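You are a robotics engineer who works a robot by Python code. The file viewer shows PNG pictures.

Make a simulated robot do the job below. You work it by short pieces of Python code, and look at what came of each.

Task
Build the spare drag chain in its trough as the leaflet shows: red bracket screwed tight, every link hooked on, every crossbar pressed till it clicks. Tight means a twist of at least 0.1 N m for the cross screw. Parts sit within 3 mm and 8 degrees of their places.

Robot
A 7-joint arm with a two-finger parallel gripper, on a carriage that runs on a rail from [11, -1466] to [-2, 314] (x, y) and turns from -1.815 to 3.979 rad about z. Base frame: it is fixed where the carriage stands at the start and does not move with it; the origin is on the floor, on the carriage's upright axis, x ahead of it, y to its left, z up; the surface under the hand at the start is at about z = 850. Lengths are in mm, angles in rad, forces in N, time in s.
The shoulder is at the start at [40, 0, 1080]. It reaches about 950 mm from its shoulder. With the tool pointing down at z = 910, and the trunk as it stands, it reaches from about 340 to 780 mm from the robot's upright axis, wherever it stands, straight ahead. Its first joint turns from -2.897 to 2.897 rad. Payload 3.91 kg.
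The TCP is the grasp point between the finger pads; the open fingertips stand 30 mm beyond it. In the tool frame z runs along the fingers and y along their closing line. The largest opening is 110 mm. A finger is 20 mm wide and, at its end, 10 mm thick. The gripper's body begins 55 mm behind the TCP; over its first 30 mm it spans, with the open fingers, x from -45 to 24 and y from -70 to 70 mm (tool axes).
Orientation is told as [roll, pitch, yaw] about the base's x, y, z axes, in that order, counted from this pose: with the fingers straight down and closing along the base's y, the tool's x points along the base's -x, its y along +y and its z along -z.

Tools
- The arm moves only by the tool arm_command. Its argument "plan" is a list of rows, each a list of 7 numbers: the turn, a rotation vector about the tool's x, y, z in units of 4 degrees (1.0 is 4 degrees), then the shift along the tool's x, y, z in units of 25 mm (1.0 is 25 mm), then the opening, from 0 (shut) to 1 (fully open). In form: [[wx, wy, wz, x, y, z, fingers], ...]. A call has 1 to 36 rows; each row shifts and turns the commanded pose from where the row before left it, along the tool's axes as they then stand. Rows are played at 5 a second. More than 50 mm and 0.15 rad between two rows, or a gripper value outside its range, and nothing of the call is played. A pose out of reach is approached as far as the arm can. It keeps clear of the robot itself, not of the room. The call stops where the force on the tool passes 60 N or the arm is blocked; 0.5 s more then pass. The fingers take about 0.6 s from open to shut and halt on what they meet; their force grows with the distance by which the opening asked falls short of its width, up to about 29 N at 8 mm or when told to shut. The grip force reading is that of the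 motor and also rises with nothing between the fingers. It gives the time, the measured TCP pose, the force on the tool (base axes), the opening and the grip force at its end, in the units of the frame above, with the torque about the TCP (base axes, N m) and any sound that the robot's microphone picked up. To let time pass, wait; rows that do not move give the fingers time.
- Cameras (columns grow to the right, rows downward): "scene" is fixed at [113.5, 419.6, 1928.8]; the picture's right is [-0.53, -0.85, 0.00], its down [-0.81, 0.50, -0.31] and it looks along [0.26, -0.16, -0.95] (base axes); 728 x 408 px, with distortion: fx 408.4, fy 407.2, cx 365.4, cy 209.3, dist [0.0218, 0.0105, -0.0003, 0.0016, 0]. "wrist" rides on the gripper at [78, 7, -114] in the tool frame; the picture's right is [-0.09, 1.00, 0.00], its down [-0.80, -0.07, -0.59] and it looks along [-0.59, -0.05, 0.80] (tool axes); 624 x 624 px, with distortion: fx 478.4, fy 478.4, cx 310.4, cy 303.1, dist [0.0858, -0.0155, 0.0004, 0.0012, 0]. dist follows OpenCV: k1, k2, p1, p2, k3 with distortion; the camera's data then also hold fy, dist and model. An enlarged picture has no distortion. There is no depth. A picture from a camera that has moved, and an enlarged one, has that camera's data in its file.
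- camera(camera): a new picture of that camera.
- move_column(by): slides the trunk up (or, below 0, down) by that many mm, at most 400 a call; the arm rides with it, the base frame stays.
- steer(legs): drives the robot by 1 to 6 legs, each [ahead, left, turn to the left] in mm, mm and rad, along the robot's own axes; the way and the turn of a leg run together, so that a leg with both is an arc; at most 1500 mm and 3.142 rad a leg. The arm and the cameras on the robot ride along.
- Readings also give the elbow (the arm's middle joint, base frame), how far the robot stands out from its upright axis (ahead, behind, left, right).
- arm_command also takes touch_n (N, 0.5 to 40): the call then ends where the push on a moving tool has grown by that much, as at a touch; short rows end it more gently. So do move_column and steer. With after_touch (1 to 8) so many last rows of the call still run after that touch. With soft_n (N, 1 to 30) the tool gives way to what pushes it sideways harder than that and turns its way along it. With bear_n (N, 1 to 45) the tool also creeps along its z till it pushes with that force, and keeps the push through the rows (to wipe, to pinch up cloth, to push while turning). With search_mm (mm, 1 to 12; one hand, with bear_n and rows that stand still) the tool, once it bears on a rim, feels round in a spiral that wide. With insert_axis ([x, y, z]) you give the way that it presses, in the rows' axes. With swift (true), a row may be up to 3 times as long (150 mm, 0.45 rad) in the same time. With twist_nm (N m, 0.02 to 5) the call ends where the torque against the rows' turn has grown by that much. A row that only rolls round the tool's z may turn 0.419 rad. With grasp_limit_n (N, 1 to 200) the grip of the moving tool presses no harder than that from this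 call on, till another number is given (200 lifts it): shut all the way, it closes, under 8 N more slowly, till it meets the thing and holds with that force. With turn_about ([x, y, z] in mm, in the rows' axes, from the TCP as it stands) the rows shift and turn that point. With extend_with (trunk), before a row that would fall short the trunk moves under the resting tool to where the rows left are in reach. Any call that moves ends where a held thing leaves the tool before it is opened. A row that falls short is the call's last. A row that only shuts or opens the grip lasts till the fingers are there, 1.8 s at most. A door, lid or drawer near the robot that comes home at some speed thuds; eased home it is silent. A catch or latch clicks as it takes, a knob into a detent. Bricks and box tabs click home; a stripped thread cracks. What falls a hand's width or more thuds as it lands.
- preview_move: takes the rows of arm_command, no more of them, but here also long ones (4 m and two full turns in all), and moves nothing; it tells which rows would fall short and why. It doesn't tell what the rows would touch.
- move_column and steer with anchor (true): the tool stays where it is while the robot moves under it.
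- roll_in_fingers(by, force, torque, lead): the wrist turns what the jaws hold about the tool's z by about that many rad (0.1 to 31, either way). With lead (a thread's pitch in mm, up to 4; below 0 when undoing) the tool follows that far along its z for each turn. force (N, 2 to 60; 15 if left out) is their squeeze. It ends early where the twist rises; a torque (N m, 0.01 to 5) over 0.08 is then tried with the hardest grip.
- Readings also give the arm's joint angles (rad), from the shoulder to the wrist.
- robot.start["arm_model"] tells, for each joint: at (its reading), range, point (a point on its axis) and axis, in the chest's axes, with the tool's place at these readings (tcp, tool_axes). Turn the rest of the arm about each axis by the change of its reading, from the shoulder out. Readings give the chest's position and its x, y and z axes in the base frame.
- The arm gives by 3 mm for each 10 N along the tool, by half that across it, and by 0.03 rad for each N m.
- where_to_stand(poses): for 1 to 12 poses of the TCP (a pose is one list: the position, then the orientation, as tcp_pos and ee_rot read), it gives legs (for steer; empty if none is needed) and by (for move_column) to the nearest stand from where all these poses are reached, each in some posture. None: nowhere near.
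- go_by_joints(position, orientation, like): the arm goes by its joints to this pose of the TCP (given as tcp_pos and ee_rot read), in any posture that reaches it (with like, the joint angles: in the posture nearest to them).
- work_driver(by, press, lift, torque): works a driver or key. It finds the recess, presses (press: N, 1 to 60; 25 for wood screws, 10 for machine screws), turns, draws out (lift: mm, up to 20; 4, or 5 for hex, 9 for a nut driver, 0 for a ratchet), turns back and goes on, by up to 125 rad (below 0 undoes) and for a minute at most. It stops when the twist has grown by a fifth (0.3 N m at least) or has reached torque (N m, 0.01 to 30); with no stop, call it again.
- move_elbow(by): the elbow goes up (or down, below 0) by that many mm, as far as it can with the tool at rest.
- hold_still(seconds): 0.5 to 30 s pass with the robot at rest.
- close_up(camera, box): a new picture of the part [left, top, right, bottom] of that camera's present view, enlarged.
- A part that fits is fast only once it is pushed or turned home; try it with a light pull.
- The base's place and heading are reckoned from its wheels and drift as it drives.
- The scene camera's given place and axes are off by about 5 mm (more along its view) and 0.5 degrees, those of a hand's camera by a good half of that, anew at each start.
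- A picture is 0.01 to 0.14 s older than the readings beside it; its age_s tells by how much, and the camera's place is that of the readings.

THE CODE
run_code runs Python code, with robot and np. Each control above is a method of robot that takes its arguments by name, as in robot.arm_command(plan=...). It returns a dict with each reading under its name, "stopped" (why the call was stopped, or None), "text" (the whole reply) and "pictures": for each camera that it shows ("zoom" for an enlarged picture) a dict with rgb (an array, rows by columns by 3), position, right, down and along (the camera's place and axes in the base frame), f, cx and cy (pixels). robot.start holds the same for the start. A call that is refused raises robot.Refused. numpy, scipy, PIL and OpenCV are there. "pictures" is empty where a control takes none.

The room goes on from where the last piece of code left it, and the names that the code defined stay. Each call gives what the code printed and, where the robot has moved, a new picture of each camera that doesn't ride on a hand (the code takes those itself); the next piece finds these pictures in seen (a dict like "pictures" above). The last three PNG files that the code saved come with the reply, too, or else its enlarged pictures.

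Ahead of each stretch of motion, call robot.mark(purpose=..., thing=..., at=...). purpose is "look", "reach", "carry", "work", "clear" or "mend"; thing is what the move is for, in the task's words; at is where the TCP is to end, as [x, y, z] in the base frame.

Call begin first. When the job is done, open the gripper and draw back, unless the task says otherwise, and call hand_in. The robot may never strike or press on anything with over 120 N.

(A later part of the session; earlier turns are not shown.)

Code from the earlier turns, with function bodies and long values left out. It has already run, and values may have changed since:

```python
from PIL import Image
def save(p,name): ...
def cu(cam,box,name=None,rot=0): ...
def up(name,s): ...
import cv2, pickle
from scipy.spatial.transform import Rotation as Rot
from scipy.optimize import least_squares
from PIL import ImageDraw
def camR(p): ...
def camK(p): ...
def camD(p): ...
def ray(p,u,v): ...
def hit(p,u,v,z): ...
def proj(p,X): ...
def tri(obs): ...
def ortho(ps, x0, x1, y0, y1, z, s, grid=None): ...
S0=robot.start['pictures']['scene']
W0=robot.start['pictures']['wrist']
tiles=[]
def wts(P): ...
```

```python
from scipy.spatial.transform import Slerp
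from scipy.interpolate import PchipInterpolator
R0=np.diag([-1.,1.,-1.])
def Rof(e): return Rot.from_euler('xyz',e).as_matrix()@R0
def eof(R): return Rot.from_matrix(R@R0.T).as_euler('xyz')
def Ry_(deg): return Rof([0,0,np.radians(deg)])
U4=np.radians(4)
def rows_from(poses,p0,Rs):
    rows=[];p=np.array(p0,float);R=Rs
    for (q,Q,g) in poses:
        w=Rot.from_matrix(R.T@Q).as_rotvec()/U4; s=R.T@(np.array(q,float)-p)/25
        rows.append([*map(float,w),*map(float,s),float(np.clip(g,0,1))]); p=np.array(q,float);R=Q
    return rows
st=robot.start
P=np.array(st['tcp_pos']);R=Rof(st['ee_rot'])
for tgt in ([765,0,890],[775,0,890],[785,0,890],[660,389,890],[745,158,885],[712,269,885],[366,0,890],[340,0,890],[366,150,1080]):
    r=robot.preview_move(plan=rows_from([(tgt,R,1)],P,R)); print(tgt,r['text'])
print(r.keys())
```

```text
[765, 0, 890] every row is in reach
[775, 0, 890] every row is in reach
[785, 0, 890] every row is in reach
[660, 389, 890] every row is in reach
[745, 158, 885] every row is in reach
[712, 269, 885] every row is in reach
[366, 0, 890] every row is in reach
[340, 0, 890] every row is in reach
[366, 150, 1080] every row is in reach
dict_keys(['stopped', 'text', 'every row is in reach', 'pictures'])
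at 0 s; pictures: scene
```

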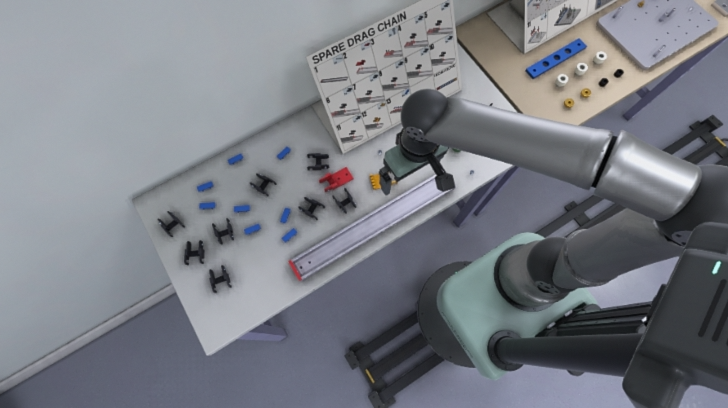

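```python
ZA=cu('wrist',[350,140,474,264]); ZB=cu('wrist',[355,225,475,345]); ZC=cu('wrist',[230,160,354,284]); ZD=cu('wrist',[440,310,520,390]); ZE=cu('wrist',[544,150,624,250]); ZF=cu('wrist',[0,60,230,290])
WT=[cu('wrist',[l,t,l+104,t+104]) for l in range(0,521,104) for t in (0,104,208,312)]
def d2z(p,x,y,s=1.6):
    h,w=p['rgb'].shape[:2]
    return (w-1-((x+.5)/s-.5), h-1-((y+.5)/s-.5))
# link model coords: a along (hook +), b lateral(left of +a), c up
def link_pts(q):
    x,y,th,W,t,H,Lb,Lh,Lp,ch,z0=q
    return None
obsA=[ # L1: hooks to +x ; b=+y (left in picture)
 ((182,490),lambda d:( d['Lb']/2, d['W']/2,d['H'])),((243,486),lambda d:( d['Lb']/2, d['W']/2-d['T'],d['H'])),((176,613),lambda d:(-d['Lb']/2, d['W']/2,d['H'])),((240,607),lambda d:(-d['Lb']/2, d['W']/2-d['T'],d['H'])),
 ((490,454),lambda d:( d['Lb']/2,-d['W']/2+d['T'],d['H'])),((551,448),lambda d:( d['Lb']/2,-d['W']/2,d['H'])),((489,577),lambda d:(-d['Lb']/2,-d['W']/2+d['T'],d['H'])),((553,571),lambda d:(-d['Lb']/2,-d['W']/2,d['H'])),
 ((584,650),lambda d:(-d['Lb']/2,-d['W']/2,0)),((285,556),lambda d:(d['Lb']/2,d['W']/2-d['T'],d['F'])),((284,675),lambda d:(-d['Lb']/2,d['W']/2-d['T'],d['F'])),((284,687),lambda d:(-d['Lb']/2,d['W']/2-d['T'],0)),
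 ((189,347),lambda d:(d['Lh']-d['ch'],d['W']/2,d['H'])),((214,345),lambda d:(d['Lh']-d['ch'],d['W']/2-d['t'],d['H'])),((523,309),lambda d:(d['Lh']-d['ch'],-d['W']/2+d['t'],d['H'])),((549,306),lambda d:(d['Lh']-d['ch'],-d['W']/2,d['H'])),
 ((490,731),lambda d:(-d['Lp']+d['cp'],-d['W']/2+d['T'],d['H'])),((518,728),lambda d:(-d['Lp']+d['cp'],-d['W']/2+d['T']-d['tp'],d['H'])),((497,788),lambda d:(-d['Lp'],-d['W']/2+d['T'],d['H']-d['cp'])),((520,832),lambda d:(-d['Lp'],-d['W']/2+d['T'],d['cp'])),((243,866),lambda d:(-d['Lp'],d['W']/2-d['T']+d['tp'],d['cp'])),
]
obsB=[ # L2 near side is b=+ ?
 ((292,318),lambda d:( d['Lb']/2, d['W']/2,d['H'])),((316,279),lambda d:( d['Lb']/2, d['W']/2-d['T'],d['H'])),((391,353),lambda d:(-d['Lb']/2, d['W']/2,d['H'])),((424,457),lambda d:(-d['Lb']/2, d['W']/2,0)),((321,420),lambda d:(d['Lb']/2, d['W']/2,0)),
 ((433,124),lambda d:( d['Lb']/2,-d['W']/2+d['T'],d['H'])),((556,124),lambda d:(-d['Lb']/2,-d['W']/2,d['H'])),
 ((195,313),lambda d:(d['s1'],d['W']/2,d['sh'])),((243,330),lambda d:(d['s0'],d['W']/2,d['sh'])),((351,105),lambda d:(d['s1'],-d['W']/2+d['t'],d['sh'])),((401,121),lambda d:(d['s0'],-d['W']/2+d['t'],d['sh'])),
 ((150,283),lambda d:(d['Lh'],d['W']/2,d['H']-d['ch'])),((311,75),lambda d:(d['Lh'],-d['W']/2+d['t'],d['H']-d['ch'])),((183,256),lambda d:(d['Lh']-d['ch'],d['W']/2-d['t'],d['H'])),((345,49),lambda d:(d['Lh']-d['ch'],-d['W']/2,d['H'])),
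 ((494,437),lambda d:(-d['pa'],d['W']/2-0.3,d['ph'])),
 ((556,480),lambda d:(-d['Lp']+d['cp'],d['W']/2-d['T']+d['tp'],0)),((675,308),lambda d:(-d['Lp']+d['cp'],-d['W']/2+d['T'],0)),((658,184),lambda d:(-d['Lp']+d['cp'],-d['W']/2+d['T']-d['tp'],d['H'])),
]
names=['W','T','H','Lb','F','Lh','ch','t','Lp','cp','tp','s0','s1','sh','pa','ph']
q0=[44,8.5,24,16,3,30,3,4,30,4,4,16,24,16,20,12, 470,275,0, 618,275,1.1]
def T2(x,y,th,z=850):
    M=np.eye(4);M[:3,:3]=Rot.from_euler('z',th).as_matrix();M[:3,3]=[x,y,z];return M
def ap(M,X): return np.asarray(X,float)@M[:3,:3].T+M[:3,3]
def res(q):
    d=dict(zip(names,q));o=[]
    for Z,obs,M in((ZA,obsA,T2(*q[16:19])),(ZB,obsB,T2(*q[19:22]))):
        for uv,f in obs: o+=list(proj(Z,ap(M,f(d)))-d2z(Z,*uv))
    return o
s=least_squares(res,q0,loss='soft_l1');print(dict(zip(names,s.x.round(2))),s.x[16:],np.array(res(s.x)).round(1))
```

```text
{'W': np.float64(43.04), 'T': np.float64(7.2), 'H': np.float64(23.75), 'Lb': np.float64(15.48), 'F': np.float64(3.0), 'Lh': np.float64(31.05), 'ch': np.float64(4.61), 't': np.float64(3.03), 'Lp': np.float64(31.19), 'cp': np.float64(4.81), 'tp': np.float64(3.11), 's0': np.float64(17.2), 's1': np.float64(25.01), 'sh': np.float64(15.59), 'pa': np.float64(21.01), 'ph': np.float64(11.88)} [467.98 272.12   0.04 613.42 275.4    1.07] [-0.2 -0.4 -0.8  1.7 -0.2 -0.8  0.2  0.2  0.1 -0.4 -0.1  0.3 -0.7  0.1  0.2  1.   0.1 -0.2  1.8 -0.3  3.5 -1.1  0.2  0.3 -0.1 -0.4 -0.4  0.2 -0.7 -0.2 -0.2
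 -0.3 -0.3  0.2 -0.2  0.4 -0.6  0.4  0.9  0.   0.7 -0.2  1.3  0.8 -2.   1.1  0.6 -0.7 -0.1 -0.1 -3.9 -0.2  0.8 -1.2  0.   0.3  0.5  0.4 -0.2 -0.5 -1.   0.3
  0.5 -0.3 -0.1  0.4  0.2 -0.  -0.3  0.1  0.9  0.3 -0.   0.  -1.1  0.5  1.4 -0.3 -1.  -1.7]
at 0 s; pictures: 097_zoom.png, 098_zoom.png, 099_zoom.png
```

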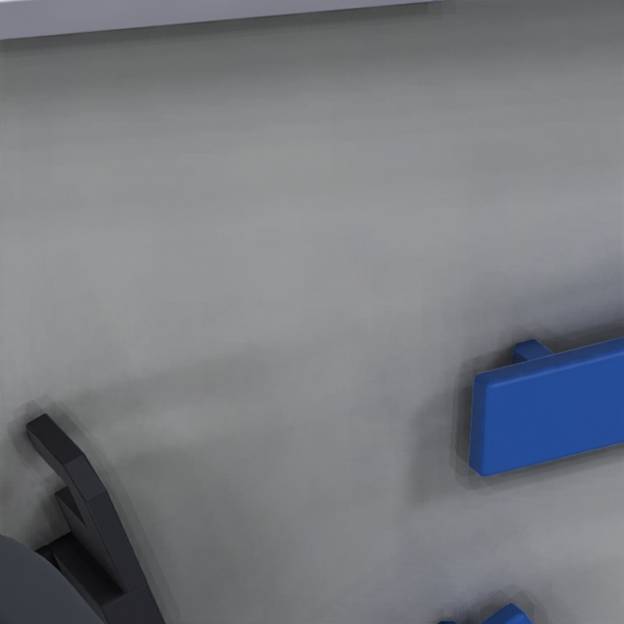

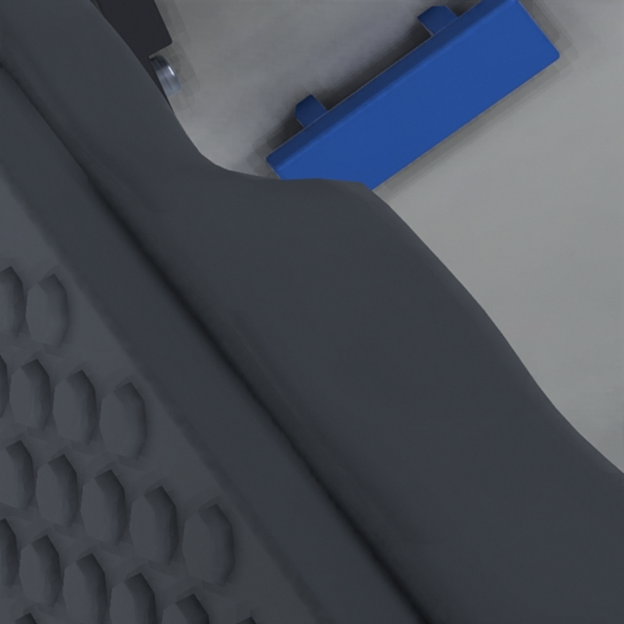

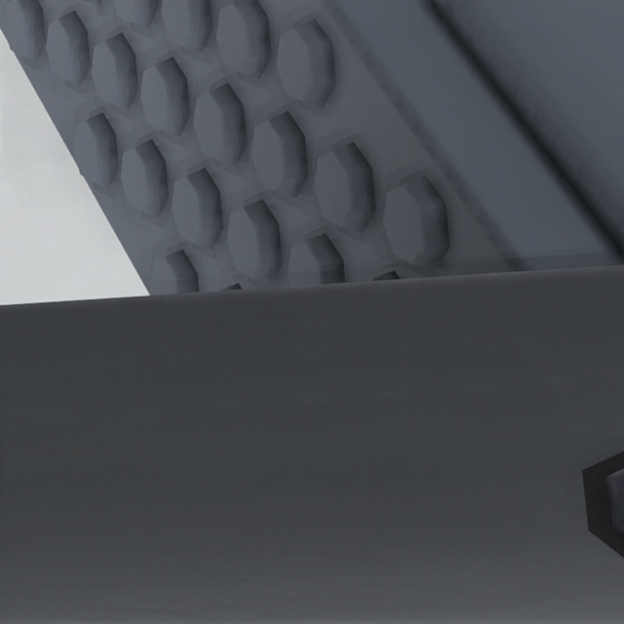

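```python
robot.mark(purpose='reach',thing='red bracket (stand from which all parts are in reach)',at=[345,483,1183])
r=robot.steer(legs=[[-2.4,313,0]]); print(r['text'])
last=r
r=robot.camera(camera='wrist'); W1=r['pictures']['wrist']; Image.fromarray(W1['rgb']).rotate(180).save('a.png')
ortho([W1],300,800,150,800,850,1.6,50).save('b.png')
```

```text
time_s: 2.4
tcp_pos: [342.0, 489.5, 1183.2]
ee_rot: [0.0, -0.002, 0.005]
ft_force: [0.1, -0.7, -0.1]
torque: [-0.02, 0.01, 0.01]
width: 110.1
gripper_force: 0.0
joint angles: [-0.504, -0.11, 0.005, 1.99, 0.0, 1.26, 0.51]
elbow: [32.0, 317.3, 1462.7]
trunk travel left (down, up): [-525.0, 65.0]
robot x, y, heading: [-1.2, 314.4, 0.006]
stands out: [399.0, 209.0, 273.0, 1994.0]
chest position: [-3.4, 317.0, 1080.5]
chest axes: [[1.0, 0.0049, 0.0], [-0.0049, 1.0, 0.0002], [0.0, -0.0002, 1.0]]
at 2 s; pictures: scene, a.png, b.png
```

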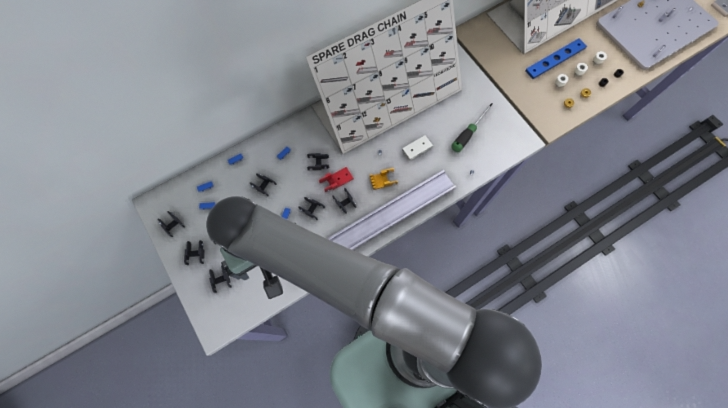

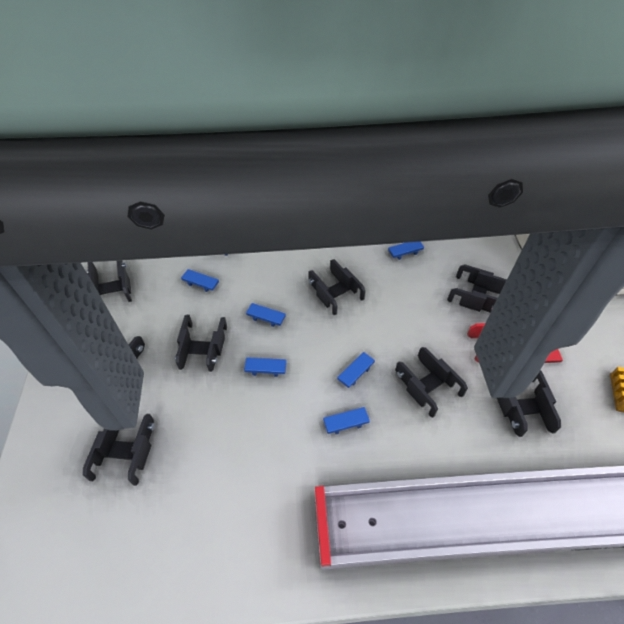

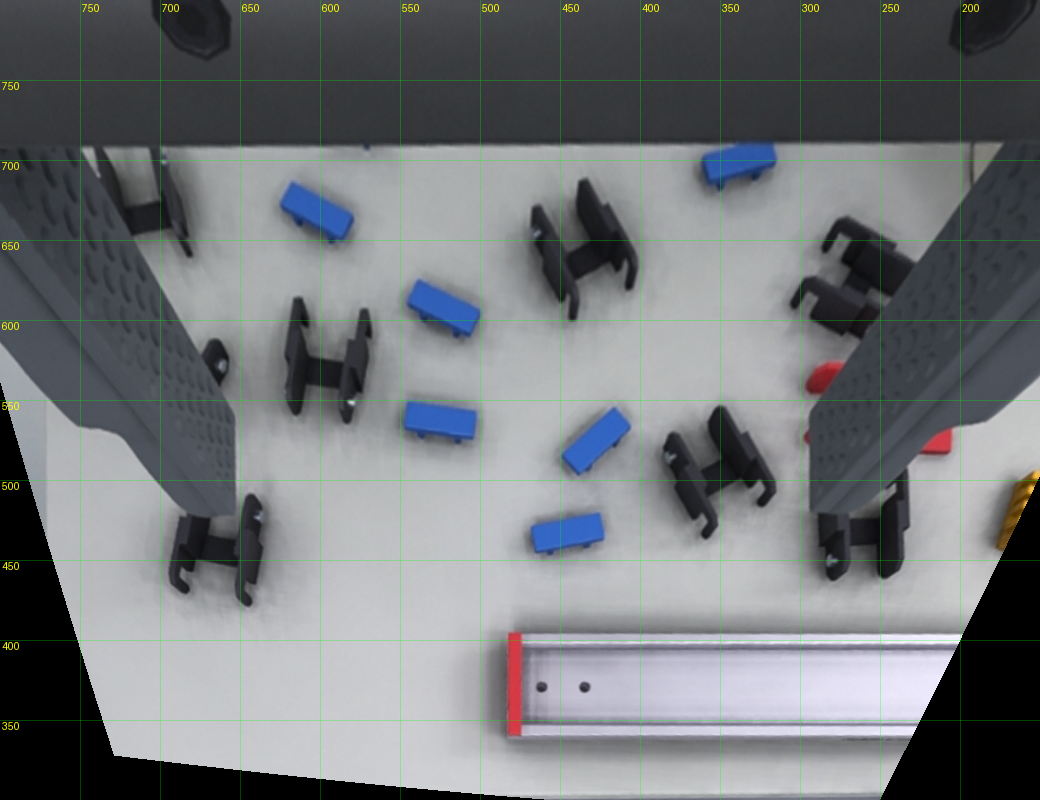

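```python
WT1=[cu('wrist',[l,t,l+104,t+104]) for l in range(0,521,104) for t in (0,104,208,312)]
SD=cu('scene',[395,95,516,163],'a.png');up('a.png',2)
cu('scene',[385,60,475,120],'b.png');up('b.png',2)
tiles2=[cu('scene',[l,t,l+121,t+68]) for l in (330,430) for t in (80,136,190)]
ortho([seen['scene']]+tiles2,290,640,-300,200,850,3,50).save('c.png')
```

```text
at 2 s; pictures: a.png, b.png, c.png
```

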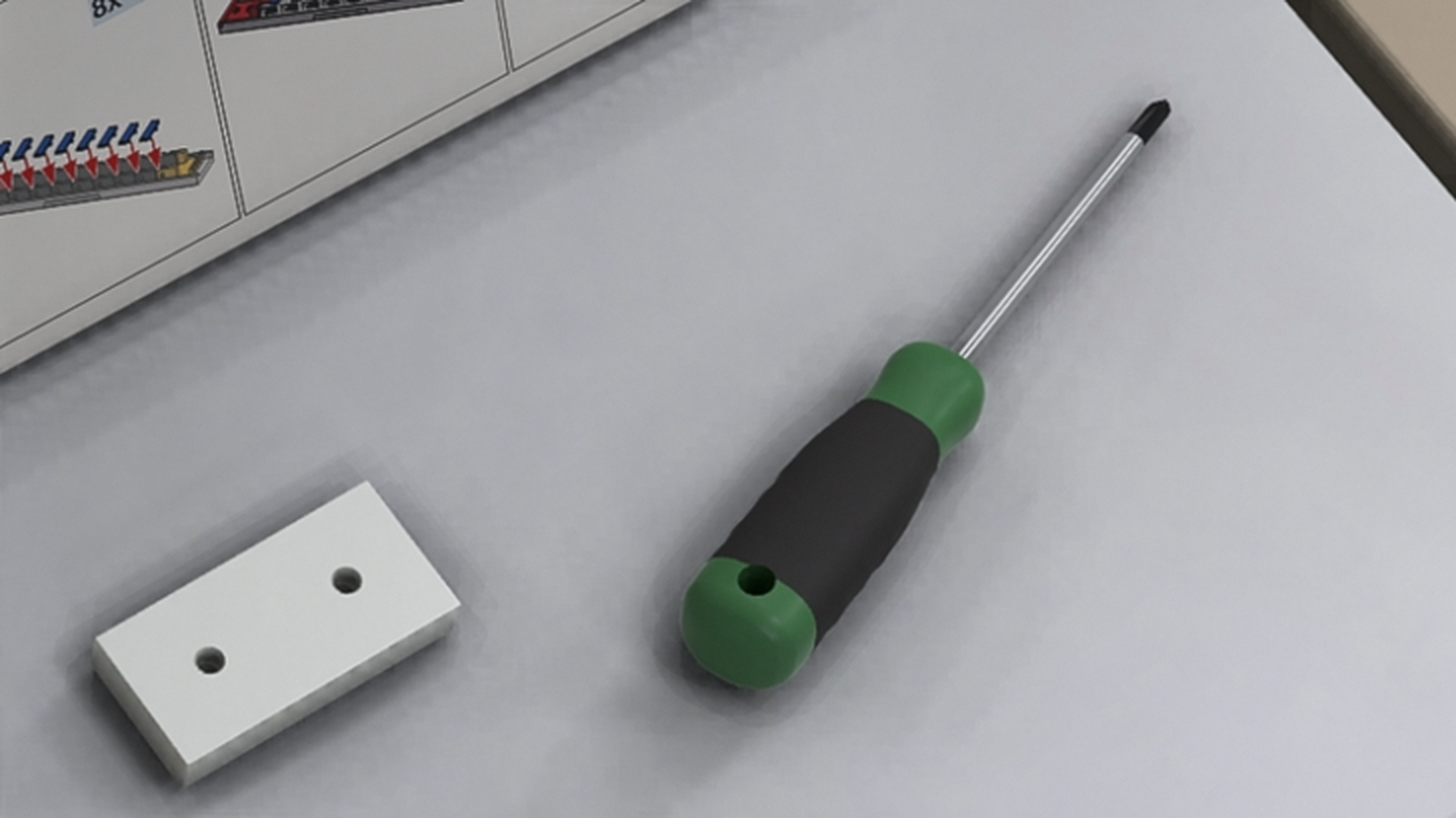

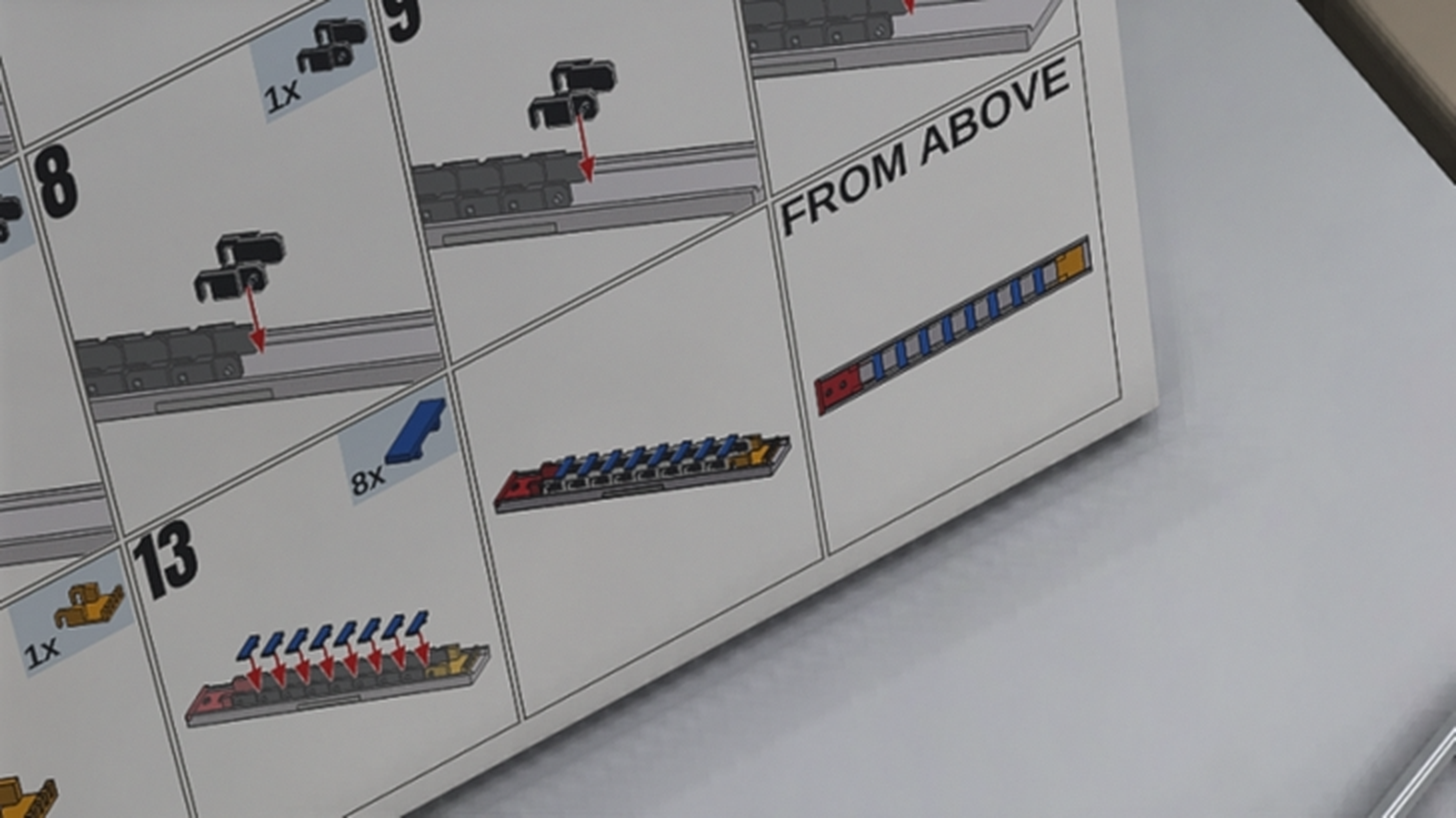

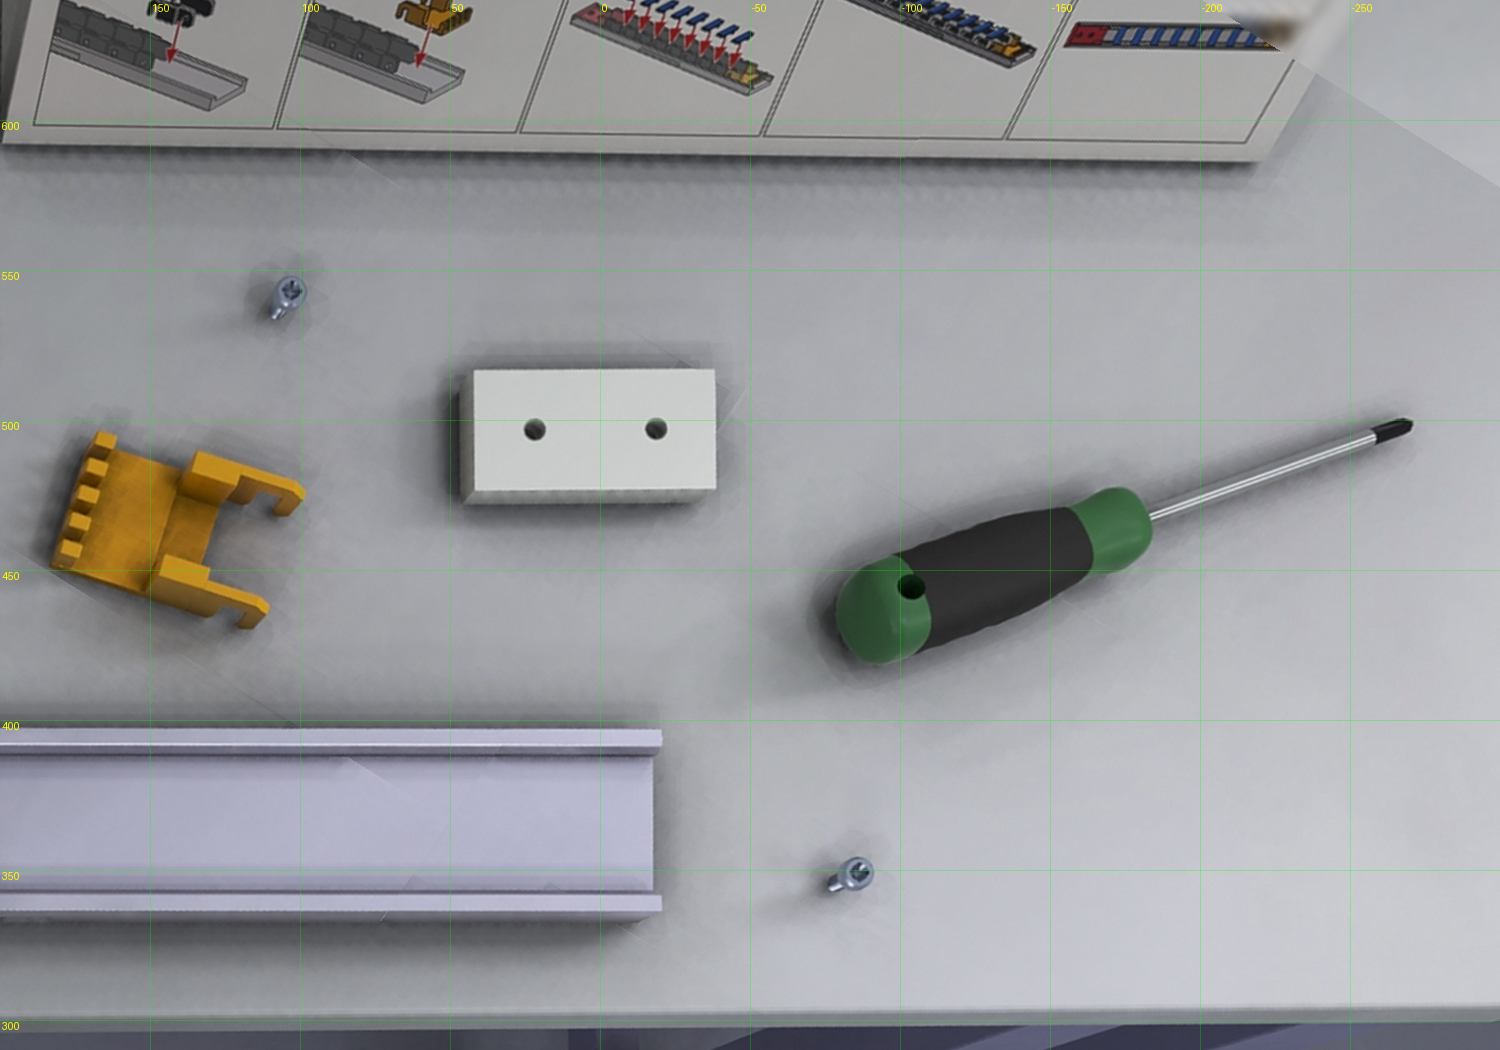

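```python
from scipy.ndimage import map_coordinates, gaussian_filter, gaussian_filter1d
from matplotlib.path import Path as _P
```

```text
Traceback (most recent call last):
  File "code12", line 3, in <module>
    from matplotlib.path import Path as _P
ModuleNotFoundError: No module named 'matplotlib'
at 2 s; pictures: none, as the robot has not moved
```

```python
from scipy.ndimage import map_coordinates, gaussian_filter, gaussian_filter1d
from scipy.spatial import ConvexHull
# piece = (vertices Nx3, edges list of index pairs)
def prism(prof,lo,hi,ax=1,smooth=False):
    n=len(prof);V=[]
    for h in (lo,hi):
        for (u,v) in prof:
            V.append({1:(u,h,v),2:(u,v,h),0:(h,u,v)}[ax])
    E=[(i,(i+1)%n) for i in range(n)]+[(n+i,n+(i+1)%n) for i in range(n)]+([] if smooth else [(i,n+i) for i in range(n)])
    return (np.array(V,float),E)
def box(a0,a1,b0,b1,c0,c1): return prism([(a0,c0),(a1,c0),(a1,c1),(a0,c1)],b0,b1)
def circ(u,v,r,n=16): return [(u+r*np.cos(t),v+r*np.sin(t)) for t in np.arange(n)*2*np.pi/n]
def ring(a,b,c,r,n=20): # only edges, no body
    return (np.array([(u,v,c) for u,v in circ(a,b,r,n)]),[(i,(i+1)%n) for i in range(n)],'nobody')
DIM=dict(W=43.1,T=7.2,H=23.9,Lb=15.6,F=3.,Lh=31.05,ch=4.6,t=3.,Lp=31.1,cp=4.7,s0=17.2,s1=25.,sh=15.7,pa=21.,ph=12.,cs=2.,
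  bL=58.,bW=43.1,bT=3.,h1=20.,h2=46.,hr=3.6, cW=43.1,cL=15.6,cH=10.,cT=3.5,lo=14.,lt=3.5,lL=13.,lc=2., yL=38.,yT=3.,yt=4.5,yh=12.)
def m_blocks(d):
    W,T,H,L=d['W']/2,d['T'],d['H'],d['Lb']/2
    return [box(-L,L,W-T,W,0,H),box(-L,L,-W,-W+T,0,H),box(-L,L,-W+T,W-T,0,d['F'])]
def m_pins(d):
    W,T,H,L=d['W']/2,d['T'],d['H'],d['Lb']/2;Lp,c=d['Lp'],d['cp'];o=[]
    for s in(1,-1):
        o.append(prism([(-L,0),(-L,H),(-Lp+c,H),(-Lp,H-c),(-Lp,c),(-Lp+c,0)],s*(W-T),s*(W-T+d['t'])))
        o.append(prism(circ(-d['pa'],d['ph'],3.3),s*(W-T+d['t']),s*(W-0.5),smooth=True))
    return o
def m_hooks(d):
    W,T,H,L=d['W']/2,d['T'],d['H'],d['Lb']/2;Lh,c,s0,s1,sh,cs=[d[k] for k in('Lh','ch','s0','s1','sh','cs')];o=[]
    for s in(1,-1):
        b=(s*(W-d['t']),s*W)
        o.append(prism([(L,0),(s0-cs,0),(s0,cs),(s0,H),(L,H)],*b))
        o.append(prism([(s0,sh),(s1,sh),(s1,H),(s0,H)],*b))
        o.append(prism([(s1,cs),(s1+cs,0),(Lh-cs,0),(Lh,cs),(Lh,H-c),(Lh-c,H),(s1,H)],*b))
    return o
def m_link(d): return m_blocks(d)+m_pins(d)+m_hooks(d)
def m_brk(d): return m_blocks(d)+m_pins(d)+[box(d['Lb']/2,d['bL'],-d['bW']/2,d['bW']/2,0,d['bT']),ring(d['h1'],0,d['bT'],d['hr']),ring(d['h2'],0,d['bT'],d['hr'])]
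def m_yel(d):
    W=d['W']/2
    return m_blocks(d)+m_hooks(d)+[box(-d['yL'],-d['Lb']/2,-W,W,0,d['yT'])]+[box(-d['yL'],-d['yL']+d['yt']+1,b-2.4,b+2.4,d['yT'],d['yh']) for b in np.linspace(-W+2.4,W-2.4,5)]
def m_bar(d): # origin: under the legs' tips; a across the bar's width, b along it
    o=[box(-d['cL']/2,d['cL']/2,-d['cW']/2,d['cW']/2,d['cH']-d['cT'],d['cH'])]
    for s in(1,-1):
        o.append(prism([(s*d['lo'],d['cH']-d['cT']),(s*d['lo'],d['lc']*1.3),(s*(d['lo']-d['lc']),0),(s*(d['lo']-d['lt']),0),(s*(d['lo']-d['lt']),d['cH']-d['cT'])],-d['lL']/2,d['lL']/2,ax=0))
    return o
def planes(pcs,M):
    out=[]
    for pc in pcs:
        if len(pc)>2: continue
        eq=ConvexHull(ap(M,pc[0])).equations; eq=np.unique(eq.round(6),axis=0); out.append(eq)
    return out
def cast(PL,o,D):
    best=np.full(len(D),np.inf);N=np.zeros((len(D),3))
    for eq in PL:
        den=D@eq[:,:3].T; num=-(eq[:,:3]@o+eq[:,3])
        with np.errstate(divide='ignore',invalid='ignore'): t=num/den
        te=np.where(den<0,t,-np.inf); tx=np.where(den>0,t,np.inf).min(1); k=te.argmax(1); t0=te.max(1)
        ok=(t0<tx)&(t0>0)&(t0<best); best[ok]=t0[ok]; N[ok]=eq[k[ok],:3]
    return best,N
def rays(p,uv):
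    if p.get('dist') is not None: n=cv2.undistortPoints(uv.reshape(-1,1,2).astype(float),camK(p),camD(p)).reshape(-1,2)
    else: n=(uv-[p['cx'],p['cy']])/p['f']
    D=np.c_[n,np.ones(len(n))]@camR(p); return D/np.linalg.norm(D,axis=1)[:,None]
def allV(pcs): return np.vstack([pc[0] for pc in pcs])
def samples(p,pcs,M,occ=(),step=0.8,own=True):
    I=[];J=[];Tt=[];off=0;nb=[]
    for pc in pcs:
        for i,j in pc[1]:
            L=np.linalg.norm(pc[0][i]-pc[0][j]);n=max(1,min(int(L/step),160))
            I+=[off+i]*n;J+=[off+j]*n;Tt+=list((np.arange(n)+.5)/n);nb+=[len(pc)>2]*n
        off+=len(pc[0])
    I=np.array(I);J=np.array(J);Tt=np.array(Tt)[:,None];nb=np.array(nb);V=ap(M,allV(pcs));X=V[I]*(1-Tt)+V[J]*Tt
    o=np.array(p['position'],float);h,w=p['rgb'].shape[:2]
    fr=(X-o)@np.array(p['along'])>20
    uv=proj(p,X);m=fr&(uv[:,0]>6)&(uv[:,0]<w-7)&(uv[:,1]>6)&(uv[:,1]<h-7)
    I,J,Tt,X,uv,nb=I[m],J[m],Tt[m],X[m],uv[m],nb[m]
    if len(I)==0: return None
    e=V[J]-V[I];e/=np.linalg.norm(e,axis=1)[:,None]
    tg=proj(p,X+0.2*e)-uv;tg/=np.linalg.norm(tg,axis=1)[:,None]+1e-9;nr=np.c_[-tg[:,1],tg[:,0]]
    PL=planes(pcs,M);dist=np.linalg.norm(X-o,axis=1);D=(X-o)/dist[:,None]
    t,_=cast(PL,o,D);vis=t>dist-0.15
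    px=p['f']/dist[:,None]*0.12
    t1,n1=cast(PL,o,rays(p,uv+nr*px));t2,n2=cast(PL,o,rays(p,uv-nr*px))
    with np.errstate(invalid='ignore'): same=((n1*n2).sum(1)>0.98)&(np.abs(t1-t2)<1.5)
    sil=np.isinf(t1)^np.isinf(t2)
    vis&=(~same)|nb
    if len(occ):
        for k in(-8,0,8):
            t,_=cast(occ,o,rays(p,uv+nr*px*k)); vis&=t>dist-0.3
    return dict(I=I[vis],J=J[vis],T=Tt[vis],uv=uv[vis],n=nr[vis],sil=sil[vis],sc=(p['f']/dist)[vis])
def prep(p):
    if 'lg' not in p: p['lg']=gaussian_filter(np.sqrt(np.asarray(p['rgb']).astype(np.float32)+4)*10,(1,1,0))
    return p['lg']
def search(p,S,rmm,thr=0.7):
    G=prep(p);r=max(3,int(rmm*np.median(S['sc'])));ks=np.arange(-r-1,r+2);tg=np.c_[S['n'][:,1],-S['n'][:,0]]
    pr=0
    for tt in(-2,0,2):
        q=S['uv'][:,None,:]+S['n'][:,None,:]*ks[None,:,None]+tg[:,None,:]*tt
        pr=pr+np.stack([map_coordinates(G[...,c],[q[...,1],q[...,0]],order=1,mode='nearest') for c in range(3)],-1)/3
    g=np.linalg.norm(pr[:,2:]-pr[:,:-2],axis=2)/2/1.73;kk=ks[1:-1]
    pk=np.zeros_like(g,bool);pk[:,1:-1]=(g[:,1:-1]>=g[:,:-2])&(g[:,1:-1]>=g[:,2:])
    sc=np.where(pk,g*np.exp(-0.5*(kk/(0.7*r))**2),0);k=np.clip(sc.argmax(1),1,len(kk)-2);i=np.arange(len(k))
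    a,b,c=g[i,k-1],g[i,k],g[i,k+1];dk=np.clip(0.5*(a-c)/(a-2*b+c-1e-9),-.5,.5)
    w=np.where((sc.max(1)>0)&(b>thr),np.clip(b/4,0,1),0)
    return S['uv']+S['n']*(kk[k]+dk)[:,None],w
def fit(ps,mf,Mf,q0,dims=(),d0=None,occ=(),rs=(3,2,1.2,.7,.45,.45),prior=None,verbose=True,step=0.8,occf=None):
    d=dict(d0 or DIM);nq=len(q0);x=np.r_[q0,[d[k] for k in dims]];x0=x.copy()
    def un(x):
        dd=dict(d);dd.update(zip(dims,x[nq:]));return mf(dd),Mf(x[:nq]),dd
    for rmm in rs:
        pcs,M,_=un(x);obs=[]
        for p in ps:
            S=samples(p,pcs,M,list(occ)+(occf(p) if occf else []),step)
            if S is None or len(S['I'])<3: continue
            tg,w=search(p,S,rmm)
            if rmm>1.5: w=w*np.where(S['sil'],1,0.3)
            obs.append((p,S,tg,w))
        def f(x,raw=False):
            pcs,M,_=un(x);V=ap(M,allV(pcs));o=[]
            for p,S,tg,w in obs:
                e=((proj(p,V[S['I']]*(1-S['T'])+V[S['J']]*S['T'])-tg)*S['n']).sum(1)/S['sc']
                o.append(e[w>0.2] if raw else e*np.sqrt(w))
            if not raw:
                o.append((x[nq:]-x0[nq:])*0.03)
                if prior is not None: o.append((x[:nq]-x0[:nq])*np.array(prior))
            return np.concatenate(o)
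        x=least_squares(f,x,loss='cauchy',f_scale=max(rmm/5,.1),x_scale='jac',max_nfev=12).x
    e=f(x,True);pcs,M,dd=un(x)
    if verbose: print('fit',x[:nq].round(3).tolist(),{k:round(float(dd[k]),2) for k in dims},'n',len(e),'med %.3f'%np.median(np.abs(e)),'in %.2f'%np.mean(np.abs(e)<.2))
    return x[:nq],dd,M
def overlay(p,items,name,s=1.5,rot=True,occ=(),gam=1.0):
    a=(255*(np.asarray(p['rgb'])/255.)**gam).astype(np.uint8)
    im=Image.fromarray(a).resize((int(a.shape[1]*s),int(a.shape[0]*s)),Image.BICUBIC);dr=ImageDraw.Draw(im)
    for k,(pcs,M) in enumerate(items):
        S=samples(p,pcs,M,occ)
        if S is None: continue
        for u,v in (S['uv']+.5)*s-.5: dr.ellipse([u-.8,v-.8,u+.8,v+.8],fill=[(0,255,0),(255,255,0),(0,255,255),(255,0,255)][k%4])
    if rot: im=im.rotate(180)
    if name: im.save(name)
    return im
Mp=lambda q:T2(q[0],q[1],np.radians(q[2]))
q,dl,M=fit([ZB],m_link,Mp,[613.42,275.4,61.3],dims=('W','T','H','Lb','F','Lh','ch','t','Lp','cp','s0','s1','sh','cs','pa','ph'),rs=(.8,.6,.45,.45))
q1,dl1,M1=fit([ZA],m_link,Mp,[467.98,272.12,2.3],dims=('W','T','H','Lb','F','Lh','ch','t','Lp','cp','s0','s1','sh','cs','pa','ph'),rs=(.8,.6,.45,.45))
print([hit(ZB,*d2z(ZB,*u),z).round(1) for u,z in(((616,746),854),((822,736),854),((913,593),854),((914,878),854),((333,828),874),((468,776),874))])
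overlay(ZB,[(m_link(dl),M)],'a.png',gam=.7);overlay(ZA,[(m_link(dl1),M1)],'b.png',gam=.7)
```

```text
fit [613.413, 275.506, 61.063] {'W': 43.41, 'T': 7.41, 'H': 23.62, 'Lb': 16.08, 'F': 2.25, 'Lh': 31.09, 'ch': 4.47, 't': 3.36, 'Lp': 31.23, 'cp': 4.83, 's0': 17.01, 's1': 25.44, 'sh': 15.97, 'cs': 1.78, 'pa': 21.2, 'ph': 12.19} n 894 med 0.038 in 0.88
fit [467.974, 272.189, 2.166] {'W': 43.42, 'T': 7.47, 'H': 23.8, 'Lb': 15.99, 'F': 2.56, 'Lh': 31.16, 'ch': 5.02, 't': 3.44, 'Lp': 31.11, 'cp': 4.72, 's0': 17.06, 's1': 24.2, 'sh': 15.92, 'cs': 3.05, 'pa': 22.22, 'ph': 13.83} n 980 med 0.057 in 0.85
[array([540. , 251.1, 854. ]), array([539.1, 224.7, 854. ]), array([560.1, 212.5, 854. ]), array([517.3, 213.3, 854. ]), array([519.2, 281.7, 874. ]), array([525.1, 265.8, 874. ])]
at 2 s; pictures: a.png, b.png
```

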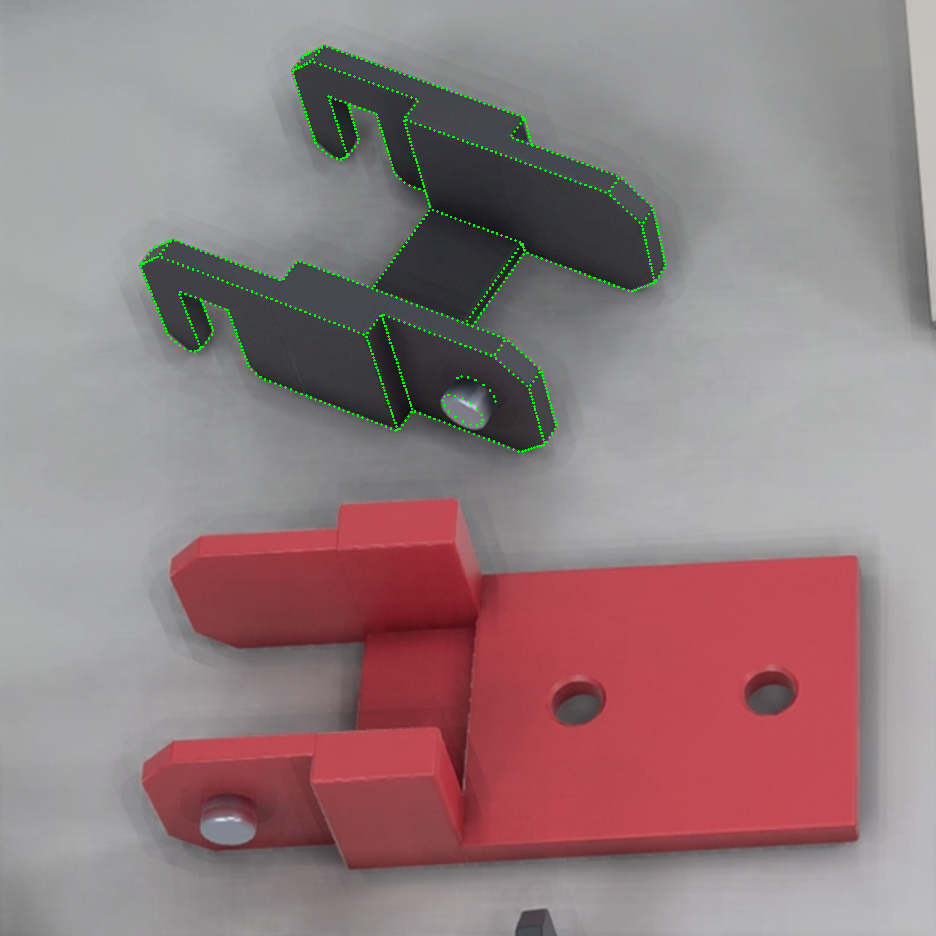

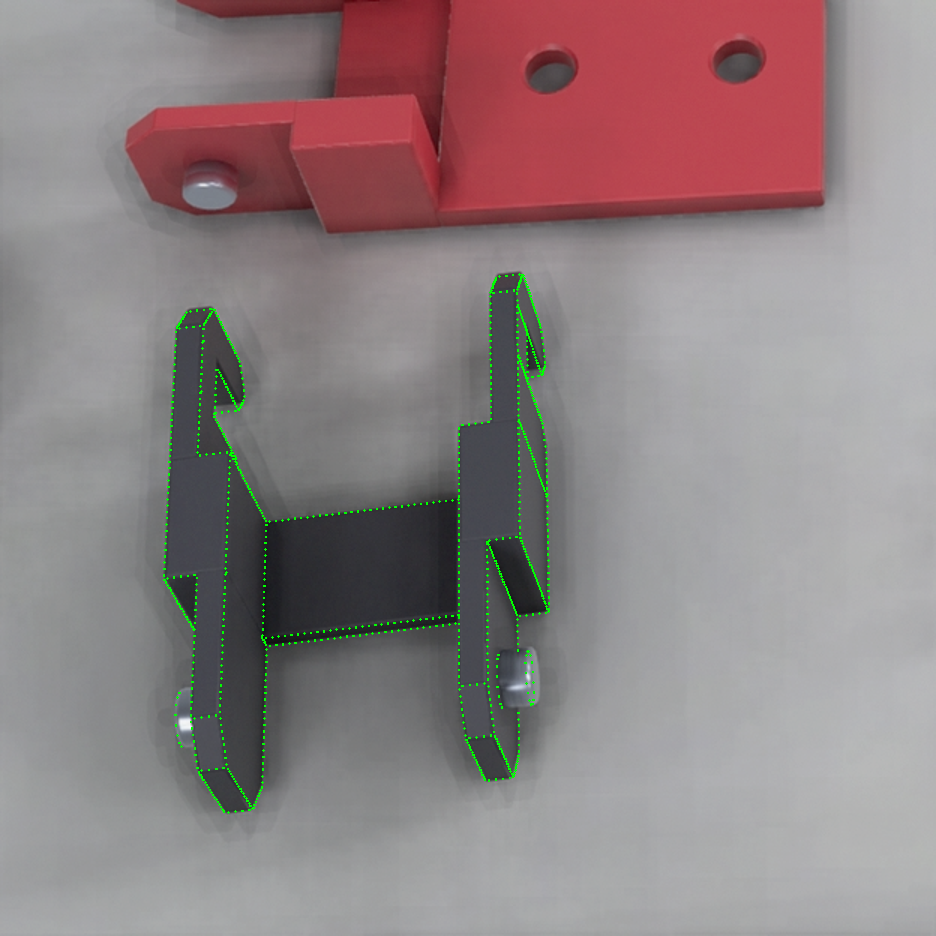

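```python
DIM.update(W=43.4,T=7.42,H=23.8,Lb=16.,F=2.5,Lh=31.1,ch=4.7,t=3.38,Lp=31.15,cp=4.75,s0=17.05,s1=25.3,sh=15.95,cs=2.,pa=21.15,ph=12.,bL=61,bW=43.4,h1=22.5,h2=49,bT=3.5)
qb,db,Mb=fit([ZB],m_brk,Mp,[540.8,273.8,-91.5],dims=('bL','bW','bT','h1','h2','hr','H'),rs=(1.5,1,.6,.45,.45))
overlay(ZB,[(m_brk(db),Mb)],'a.png')
for k in('bL','bW','bT','h1','h2','hr'): DIM[k]=db[k]
print([hit(ZC,*d2z(ZC,*u),874).round(1) for u in((510,436),(633,459),(440,755),(574,765))])
print([hit(ZE,*d2z(ZE,*u,s=1),860).round(1) for u in((113,209),(170,270),(416,96))])
print([hit(ZD,*d2z(ZD,*u,s=1),860).round(1) for u in((185,247),(200,318),(477,245))])
Image.fromarray(WT1[3*4+0]['rgb']).rotate(180).save('b.png')
ZT=cu('wrist',[225,45,335,155],'c.png',180);up('c.png',1.6)
ZG=cu('wrist',[236,160,340,290],'b.png',180);up('b.png',1.6)
```

```text
fit [540.03, 273.492, -91.572] {'bL': 60.69, 'bW': 43.25, 'bT': 4.49, 'h1': 22.65, 'h2': 48.95, 'hr': 3.67, 'H': 23.54} n 933 med 0.038 in 0.83
[array([489.1, 139.4, 874. ]), array([484.7, 124.8, 874. ]), array([448.7, 152.2, 874. ]), array([446.1, 136.8, 874. ])]
[array([511.8, 454.8, 860. ]), array([500.3, 443.1, 860. ]), array([528.1, 411.6, 860. ])]
[array([694.7, 369.4, 860. ]), array([679.3, 365. , 860. ]), array([691. , 323.5, 860. ])]
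at 2 s; pictures: a.png, c.png, b.png
```

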